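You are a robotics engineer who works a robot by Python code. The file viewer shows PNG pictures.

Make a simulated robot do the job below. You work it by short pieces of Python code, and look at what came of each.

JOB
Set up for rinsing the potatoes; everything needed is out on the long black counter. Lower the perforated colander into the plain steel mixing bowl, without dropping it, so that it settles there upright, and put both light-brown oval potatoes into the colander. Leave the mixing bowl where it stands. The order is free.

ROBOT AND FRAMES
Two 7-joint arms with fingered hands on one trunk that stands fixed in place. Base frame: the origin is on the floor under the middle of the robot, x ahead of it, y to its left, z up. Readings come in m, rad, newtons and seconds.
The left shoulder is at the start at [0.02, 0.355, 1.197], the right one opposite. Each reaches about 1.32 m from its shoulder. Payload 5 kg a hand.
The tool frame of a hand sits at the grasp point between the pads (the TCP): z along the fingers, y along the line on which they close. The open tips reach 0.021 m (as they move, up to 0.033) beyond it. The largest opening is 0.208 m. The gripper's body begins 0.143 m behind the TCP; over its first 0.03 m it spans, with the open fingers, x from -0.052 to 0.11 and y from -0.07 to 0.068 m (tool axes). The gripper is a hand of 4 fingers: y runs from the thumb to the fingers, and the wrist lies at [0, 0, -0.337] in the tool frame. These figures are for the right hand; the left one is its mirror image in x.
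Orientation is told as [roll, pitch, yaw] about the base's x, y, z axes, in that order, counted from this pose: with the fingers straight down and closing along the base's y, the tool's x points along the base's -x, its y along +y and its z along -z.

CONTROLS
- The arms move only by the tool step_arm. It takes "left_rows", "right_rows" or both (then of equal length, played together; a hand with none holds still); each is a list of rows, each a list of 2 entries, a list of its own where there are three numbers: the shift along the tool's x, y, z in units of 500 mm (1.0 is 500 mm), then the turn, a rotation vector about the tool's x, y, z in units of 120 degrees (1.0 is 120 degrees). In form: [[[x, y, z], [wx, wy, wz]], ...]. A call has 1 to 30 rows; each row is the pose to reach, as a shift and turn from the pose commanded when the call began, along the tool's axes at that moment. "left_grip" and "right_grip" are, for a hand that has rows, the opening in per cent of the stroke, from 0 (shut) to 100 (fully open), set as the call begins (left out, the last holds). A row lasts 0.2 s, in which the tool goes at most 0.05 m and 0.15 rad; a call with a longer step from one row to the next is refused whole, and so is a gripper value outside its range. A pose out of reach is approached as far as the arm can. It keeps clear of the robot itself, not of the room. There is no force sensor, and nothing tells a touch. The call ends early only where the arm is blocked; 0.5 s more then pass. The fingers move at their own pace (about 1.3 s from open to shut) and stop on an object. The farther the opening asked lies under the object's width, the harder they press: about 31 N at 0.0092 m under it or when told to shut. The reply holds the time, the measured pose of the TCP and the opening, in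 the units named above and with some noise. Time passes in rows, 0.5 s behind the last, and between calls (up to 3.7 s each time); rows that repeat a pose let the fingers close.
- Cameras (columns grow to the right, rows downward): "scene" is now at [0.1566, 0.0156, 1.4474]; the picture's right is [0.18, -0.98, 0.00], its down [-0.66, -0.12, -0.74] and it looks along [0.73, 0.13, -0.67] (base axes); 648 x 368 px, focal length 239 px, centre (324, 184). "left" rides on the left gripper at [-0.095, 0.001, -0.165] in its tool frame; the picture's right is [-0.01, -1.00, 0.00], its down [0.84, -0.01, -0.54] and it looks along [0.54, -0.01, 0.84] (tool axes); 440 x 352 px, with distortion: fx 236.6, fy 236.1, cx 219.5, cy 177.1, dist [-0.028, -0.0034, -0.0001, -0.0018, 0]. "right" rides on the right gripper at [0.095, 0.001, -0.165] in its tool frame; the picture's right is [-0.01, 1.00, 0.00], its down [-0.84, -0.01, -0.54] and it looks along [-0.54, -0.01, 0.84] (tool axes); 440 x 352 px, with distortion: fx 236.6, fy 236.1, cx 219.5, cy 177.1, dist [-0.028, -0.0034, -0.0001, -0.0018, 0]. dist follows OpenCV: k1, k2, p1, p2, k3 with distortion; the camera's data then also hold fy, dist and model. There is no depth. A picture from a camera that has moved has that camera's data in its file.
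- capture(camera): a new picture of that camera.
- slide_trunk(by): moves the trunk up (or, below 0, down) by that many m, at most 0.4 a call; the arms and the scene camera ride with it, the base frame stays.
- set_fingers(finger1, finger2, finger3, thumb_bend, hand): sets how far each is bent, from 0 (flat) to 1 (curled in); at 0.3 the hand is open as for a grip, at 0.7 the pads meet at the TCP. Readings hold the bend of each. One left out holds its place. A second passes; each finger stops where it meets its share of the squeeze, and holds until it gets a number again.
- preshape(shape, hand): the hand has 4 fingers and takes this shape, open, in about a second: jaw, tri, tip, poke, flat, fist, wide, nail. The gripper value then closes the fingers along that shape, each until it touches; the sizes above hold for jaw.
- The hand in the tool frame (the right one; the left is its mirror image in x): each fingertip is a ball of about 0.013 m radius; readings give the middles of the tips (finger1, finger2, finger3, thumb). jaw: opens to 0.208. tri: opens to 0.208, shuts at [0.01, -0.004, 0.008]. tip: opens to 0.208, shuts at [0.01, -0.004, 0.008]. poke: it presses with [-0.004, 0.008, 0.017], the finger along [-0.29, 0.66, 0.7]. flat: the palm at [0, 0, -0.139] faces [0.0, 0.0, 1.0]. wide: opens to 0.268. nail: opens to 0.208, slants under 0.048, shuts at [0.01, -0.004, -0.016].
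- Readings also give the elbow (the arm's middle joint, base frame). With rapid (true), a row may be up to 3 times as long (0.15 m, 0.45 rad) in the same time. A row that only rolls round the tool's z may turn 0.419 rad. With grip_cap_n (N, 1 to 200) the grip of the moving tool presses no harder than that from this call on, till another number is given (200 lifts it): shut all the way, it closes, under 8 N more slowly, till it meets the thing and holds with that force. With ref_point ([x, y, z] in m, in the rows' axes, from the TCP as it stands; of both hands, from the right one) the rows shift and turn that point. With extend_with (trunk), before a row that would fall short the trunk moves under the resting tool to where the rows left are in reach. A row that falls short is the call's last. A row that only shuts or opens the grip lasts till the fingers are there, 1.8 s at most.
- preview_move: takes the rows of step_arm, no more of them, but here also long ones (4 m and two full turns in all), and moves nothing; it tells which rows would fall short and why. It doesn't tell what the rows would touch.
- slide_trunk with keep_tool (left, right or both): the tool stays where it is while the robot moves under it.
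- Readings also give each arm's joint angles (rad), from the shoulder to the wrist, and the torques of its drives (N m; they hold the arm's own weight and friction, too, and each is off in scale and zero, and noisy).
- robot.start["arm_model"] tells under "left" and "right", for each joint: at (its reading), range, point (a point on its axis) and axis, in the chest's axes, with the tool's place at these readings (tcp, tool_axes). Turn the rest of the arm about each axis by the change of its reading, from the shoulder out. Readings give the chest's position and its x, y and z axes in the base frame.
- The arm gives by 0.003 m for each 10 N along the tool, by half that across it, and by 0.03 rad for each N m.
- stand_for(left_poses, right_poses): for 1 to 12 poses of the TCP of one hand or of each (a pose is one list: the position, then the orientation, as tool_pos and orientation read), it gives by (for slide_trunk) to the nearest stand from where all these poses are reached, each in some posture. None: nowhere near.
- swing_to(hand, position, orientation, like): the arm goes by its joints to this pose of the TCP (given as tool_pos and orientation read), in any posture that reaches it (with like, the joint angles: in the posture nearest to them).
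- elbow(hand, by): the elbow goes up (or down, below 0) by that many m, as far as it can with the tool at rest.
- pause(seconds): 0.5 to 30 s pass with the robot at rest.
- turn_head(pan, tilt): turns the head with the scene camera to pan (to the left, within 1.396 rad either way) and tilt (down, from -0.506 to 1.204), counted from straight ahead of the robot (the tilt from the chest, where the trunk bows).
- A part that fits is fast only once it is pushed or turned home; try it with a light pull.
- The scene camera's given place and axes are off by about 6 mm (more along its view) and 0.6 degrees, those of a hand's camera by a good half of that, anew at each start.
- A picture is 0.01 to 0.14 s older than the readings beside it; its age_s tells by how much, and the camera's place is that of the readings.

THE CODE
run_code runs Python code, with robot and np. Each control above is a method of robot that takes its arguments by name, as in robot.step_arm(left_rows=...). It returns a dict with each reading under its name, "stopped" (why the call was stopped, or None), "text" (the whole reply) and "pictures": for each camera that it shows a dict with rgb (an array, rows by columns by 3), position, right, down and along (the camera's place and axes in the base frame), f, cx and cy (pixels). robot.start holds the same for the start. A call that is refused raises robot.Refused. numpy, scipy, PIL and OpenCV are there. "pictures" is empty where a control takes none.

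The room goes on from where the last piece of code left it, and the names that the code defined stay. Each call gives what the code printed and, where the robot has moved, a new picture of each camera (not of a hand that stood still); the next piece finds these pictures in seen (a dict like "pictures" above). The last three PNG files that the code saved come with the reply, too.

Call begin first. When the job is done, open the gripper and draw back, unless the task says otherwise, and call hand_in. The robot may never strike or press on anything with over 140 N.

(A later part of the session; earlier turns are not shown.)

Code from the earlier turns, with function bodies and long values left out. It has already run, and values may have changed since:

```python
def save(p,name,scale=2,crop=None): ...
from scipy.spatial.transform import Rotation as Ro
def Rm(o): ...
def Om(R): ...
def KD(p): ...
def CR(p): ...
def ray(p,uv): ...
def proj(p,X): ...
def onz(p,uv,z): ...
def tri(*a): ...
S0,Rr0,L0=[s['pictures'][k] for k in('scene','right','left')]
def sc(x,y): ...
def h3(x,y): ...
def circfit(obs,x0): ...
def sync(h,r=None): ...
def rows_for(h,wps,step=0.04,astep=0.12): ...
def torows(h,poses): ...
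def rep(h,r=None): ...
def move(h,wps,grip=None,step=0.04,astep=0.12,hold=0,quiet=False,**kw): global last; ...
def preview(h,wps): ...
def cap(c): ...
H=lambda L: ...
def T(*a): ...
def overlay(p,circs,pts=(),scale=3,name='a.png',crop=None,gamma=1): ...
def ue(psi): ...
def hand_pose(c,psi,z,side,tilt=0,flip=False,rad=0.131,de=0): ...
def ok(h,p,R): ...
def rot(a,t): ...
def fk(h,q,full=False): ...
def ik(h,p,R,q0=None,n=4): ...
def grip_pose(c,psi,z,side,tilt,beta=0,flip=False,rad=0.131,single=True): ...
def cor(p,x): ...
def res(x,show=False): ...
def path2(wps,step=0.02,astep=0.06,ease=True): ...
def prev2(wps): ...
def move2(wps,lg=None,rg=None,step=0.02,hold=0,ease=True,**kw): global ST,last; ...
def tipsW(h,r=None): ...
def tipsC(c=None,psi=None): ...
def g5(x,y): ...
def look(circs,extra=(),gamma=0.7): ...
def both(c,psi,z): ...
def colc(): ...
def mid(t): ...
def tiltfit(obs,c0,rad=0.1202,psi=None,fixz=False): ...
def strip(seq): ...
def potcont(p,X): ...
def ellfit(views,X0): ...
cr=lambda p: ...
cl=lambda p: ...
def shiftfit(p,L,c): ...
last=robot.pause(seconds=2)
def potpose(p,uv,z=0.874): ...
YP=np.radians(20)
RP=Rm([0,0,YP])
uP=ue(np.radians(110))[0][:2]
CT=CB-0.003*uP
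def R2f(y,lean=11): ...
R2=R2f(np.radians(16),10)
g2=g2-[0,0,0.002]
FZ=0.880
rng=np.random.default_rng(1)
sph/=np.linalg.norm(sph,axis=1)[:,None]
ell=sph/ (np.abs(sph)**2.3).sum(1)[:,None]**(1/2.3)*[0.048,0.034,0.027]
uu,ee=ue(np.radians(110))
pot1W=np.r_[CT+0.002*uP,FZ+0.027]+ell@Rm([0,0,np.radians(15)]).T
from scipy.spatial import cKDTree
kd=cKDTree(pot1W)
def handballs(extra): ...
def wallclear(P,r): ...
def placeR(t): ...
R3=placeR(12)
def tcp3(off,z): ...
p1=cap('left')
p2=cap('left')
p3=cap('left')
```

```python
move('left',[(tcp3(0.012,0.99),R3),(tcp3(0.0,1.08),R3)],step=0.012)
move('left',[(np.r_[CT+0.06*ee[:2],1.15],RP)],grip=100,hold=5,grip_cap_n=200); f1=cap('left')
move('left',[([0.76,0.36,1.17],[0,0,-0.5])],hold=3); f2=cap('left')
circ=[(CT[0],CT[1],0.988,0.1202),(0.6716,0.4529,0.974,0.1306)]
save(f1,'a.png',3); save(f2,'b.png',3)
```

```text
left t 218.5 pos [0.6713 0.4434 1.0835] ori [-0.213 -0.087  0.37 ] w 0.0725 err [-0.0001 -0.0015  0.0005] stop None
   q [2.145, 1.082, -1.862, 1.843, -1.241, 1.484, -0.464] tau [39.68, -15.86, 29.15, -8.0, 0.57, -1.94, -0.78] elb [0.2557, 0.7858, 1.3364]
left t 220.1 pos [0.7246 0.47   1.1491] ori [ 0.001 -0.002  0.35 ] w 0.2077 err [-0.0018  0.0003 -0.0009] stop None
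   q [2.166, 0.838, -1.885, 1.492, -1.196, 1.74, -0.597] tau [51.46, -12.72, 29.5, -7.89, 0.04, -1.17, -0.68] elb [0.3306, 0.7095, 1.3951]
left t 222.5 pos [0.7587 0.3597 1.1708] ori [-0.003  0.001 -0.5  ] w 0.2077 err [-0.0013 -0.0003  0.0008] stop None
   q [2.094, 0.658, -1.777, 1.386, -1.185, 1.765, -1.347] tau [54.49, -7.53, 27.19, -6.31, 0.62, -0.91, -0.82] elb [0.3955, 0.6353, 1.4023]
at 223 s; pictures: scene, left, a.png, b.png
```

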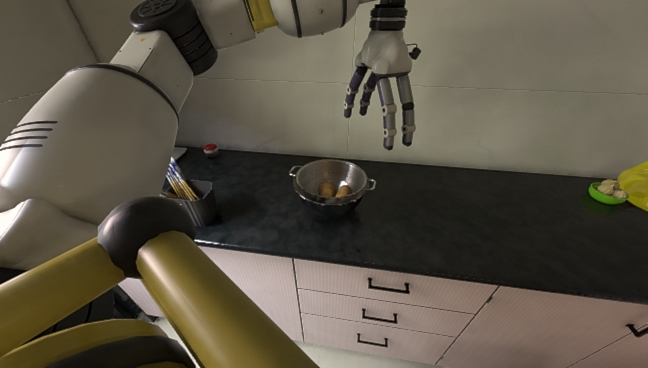

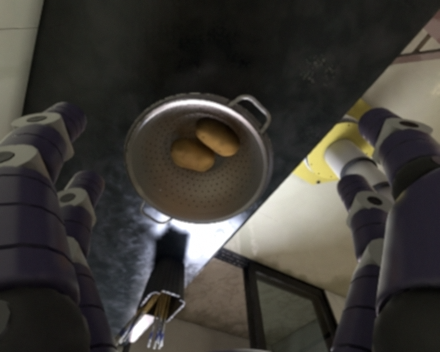

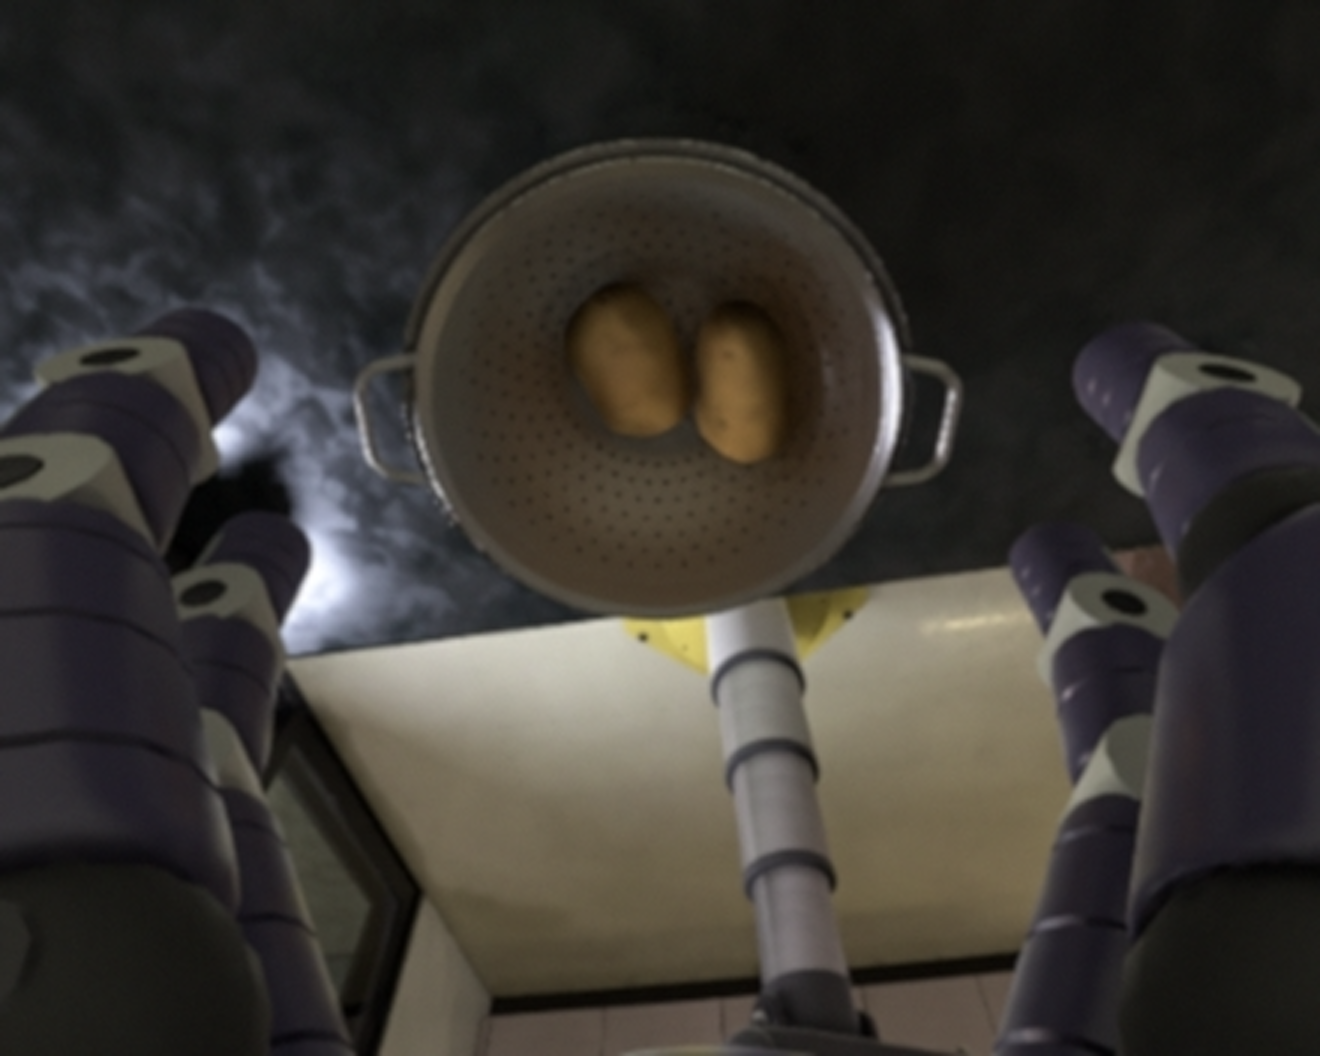

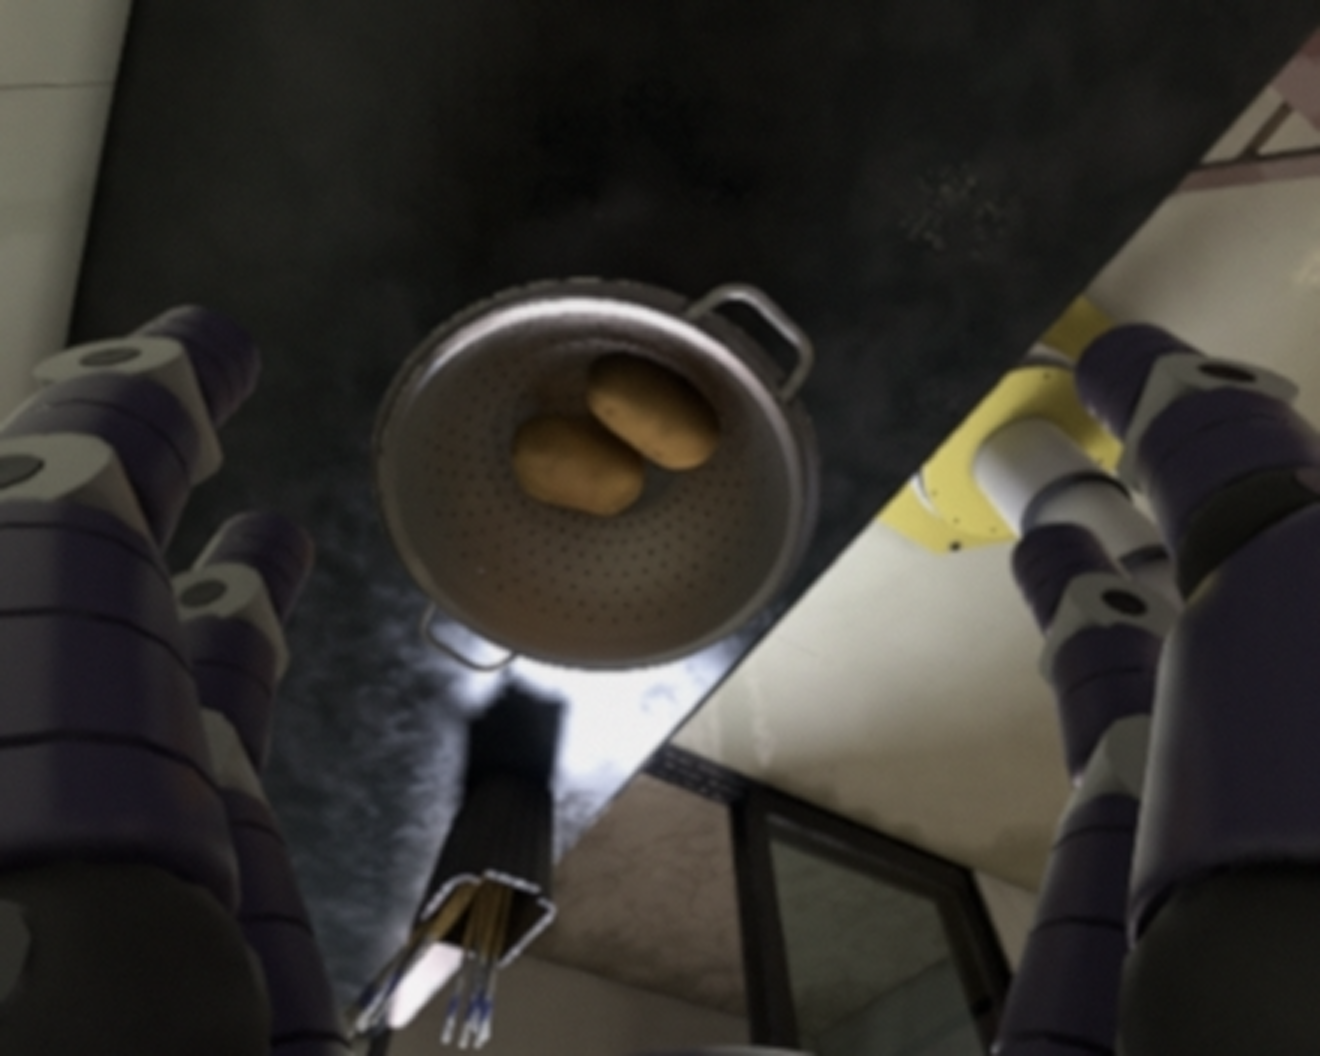

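```python
tiltfit([(cl(f1),H([(414,390),(440,285),(520,200),(660,155),(790,195),(870,280),(903,390),(885,485),(800,575),(660,617),(530,585),(445,505)])),(cl(f2),H([(383,470),(410,390),(480,322),(580,294),(690,318),(775,390),(803,480),(780,570),(710,642),(610,668),(515,655),(430,595)]))],np.r_[CT,0.988],psi=np.radians(110))
tiltfit([(cl(f1),H([(408,340),(440,255),(530,175),(660,138),(790,172),(880,262),(912,350)])),(cl(f2),H([(373,440),(400,370),(470,308),(575,277),(680,295),(800,400),(820,480)]))],np.array([0.6716,0.4529,0.974]),0.1306,psi=np.radians(110),fixz=True)
move('left',[([0.60,0.32,1.24],[0,0,0.13])],hold=1)
robot.pause(seconds=3)
last=robot.turn_head(pan=0.178,tilt=0.74); pe=cap('scene')
save(np.vstack([S0['rgb'],pe['rgb']]),'a.png',2)
```

```text
centre [0.6713 0.4503 0.9868] d(u,e,z) [ 0.0006  0.0016 -0.0012] normal lean deg (u,e) [-1.5238  1.3098] rms 0.0018692278539237527
centre [0.6674 0.4506 0.974 ] d(u,e,z) [-0.0007 -0.0047 -0.    ] normal lean deg (u,e) [-0.0029 -0.0025] rms 0.001207325192375211
left t 224.3 pos [0.5975 0.3204 1.2407] ori [-0.003 -0.006  0.135] w 0.2077 err [-0.0025  0.0004  0.0007] stop None
   q [2.321, 0.761, -1.796, 1.735, -0.998, 1.778, -0.464] tau [41.3, -9.79, 26.54, -12.36, 0.23, -1.17, -0.73] elb [0.3131, 0.6795, 1.4569]
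at 229 s; pictures: scene, left, a.png
```

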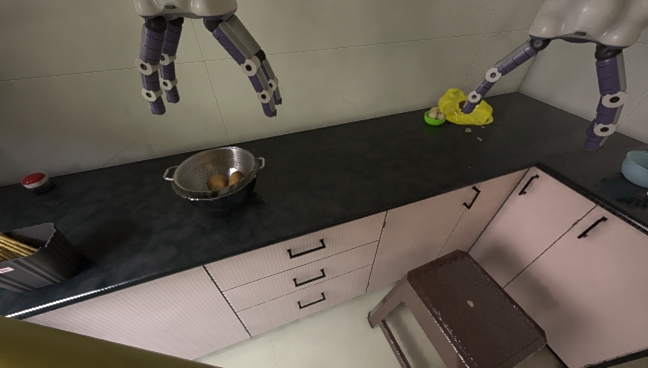

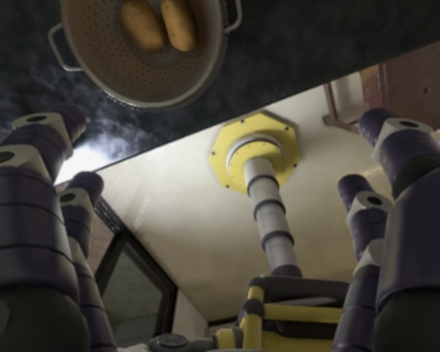

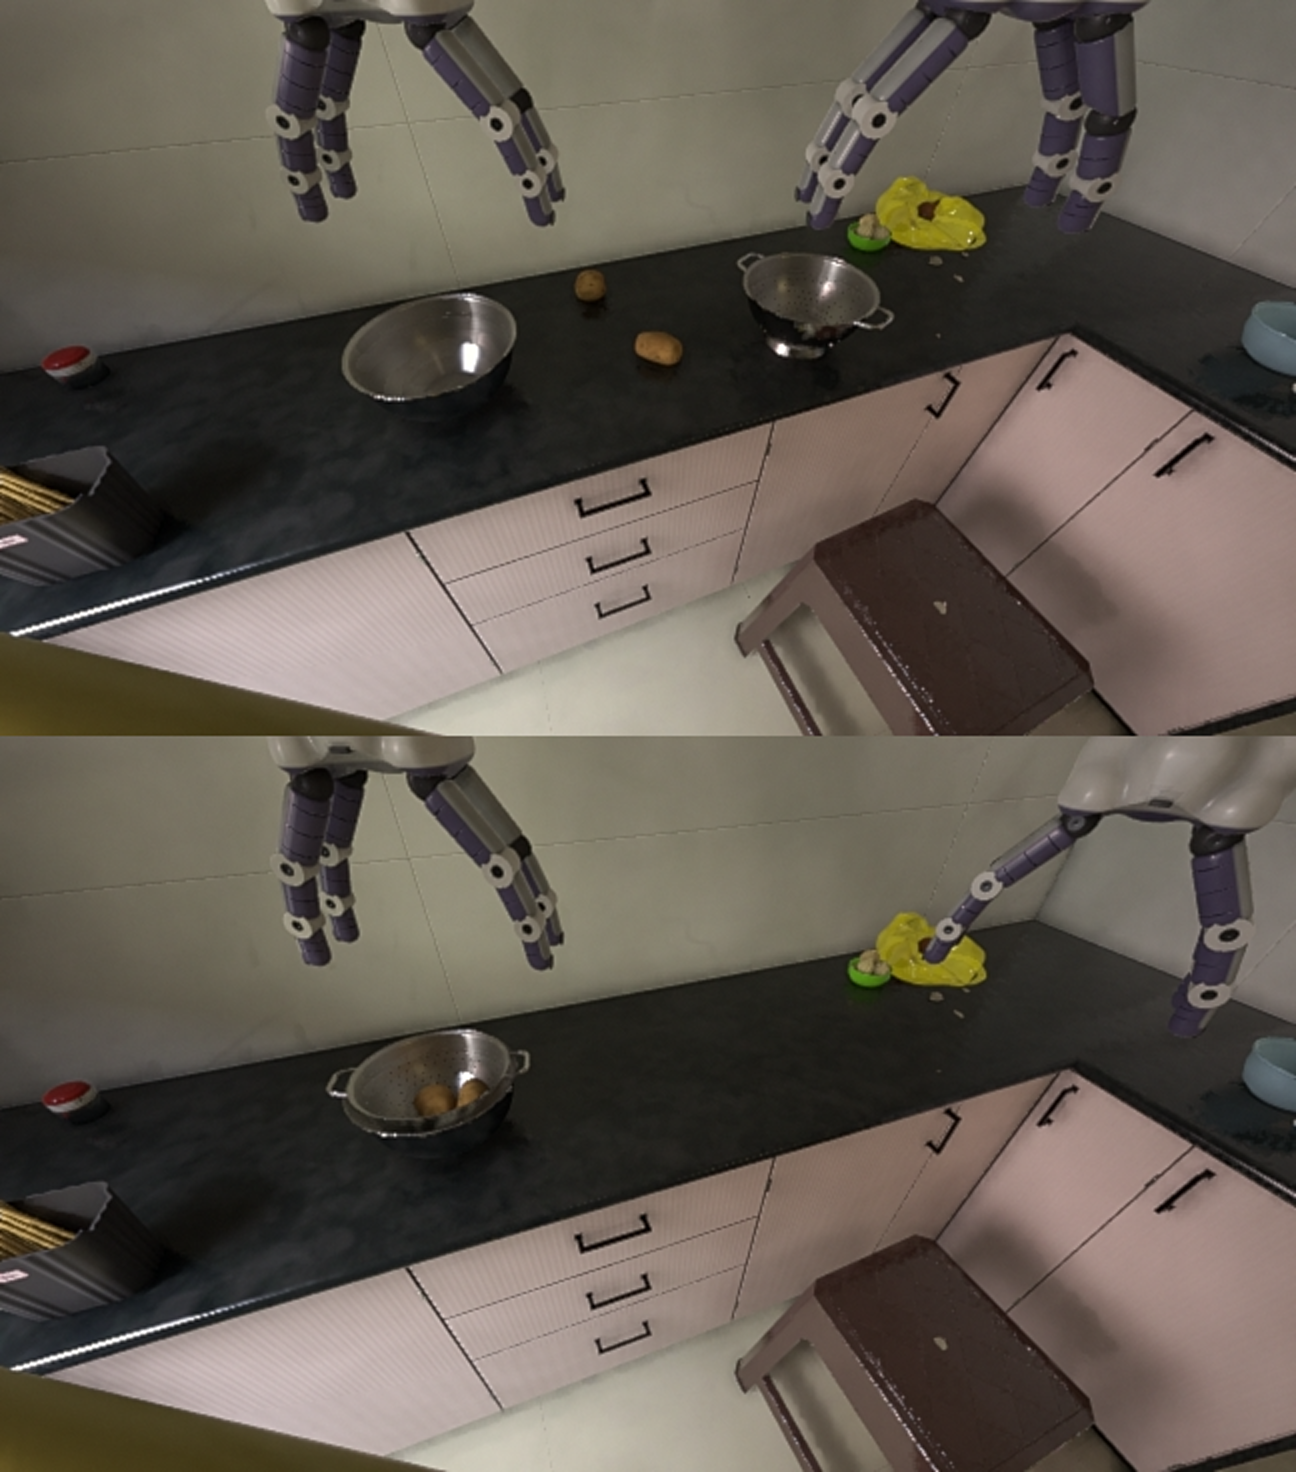

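Request:
hand_in()

```text
Handed in.
```

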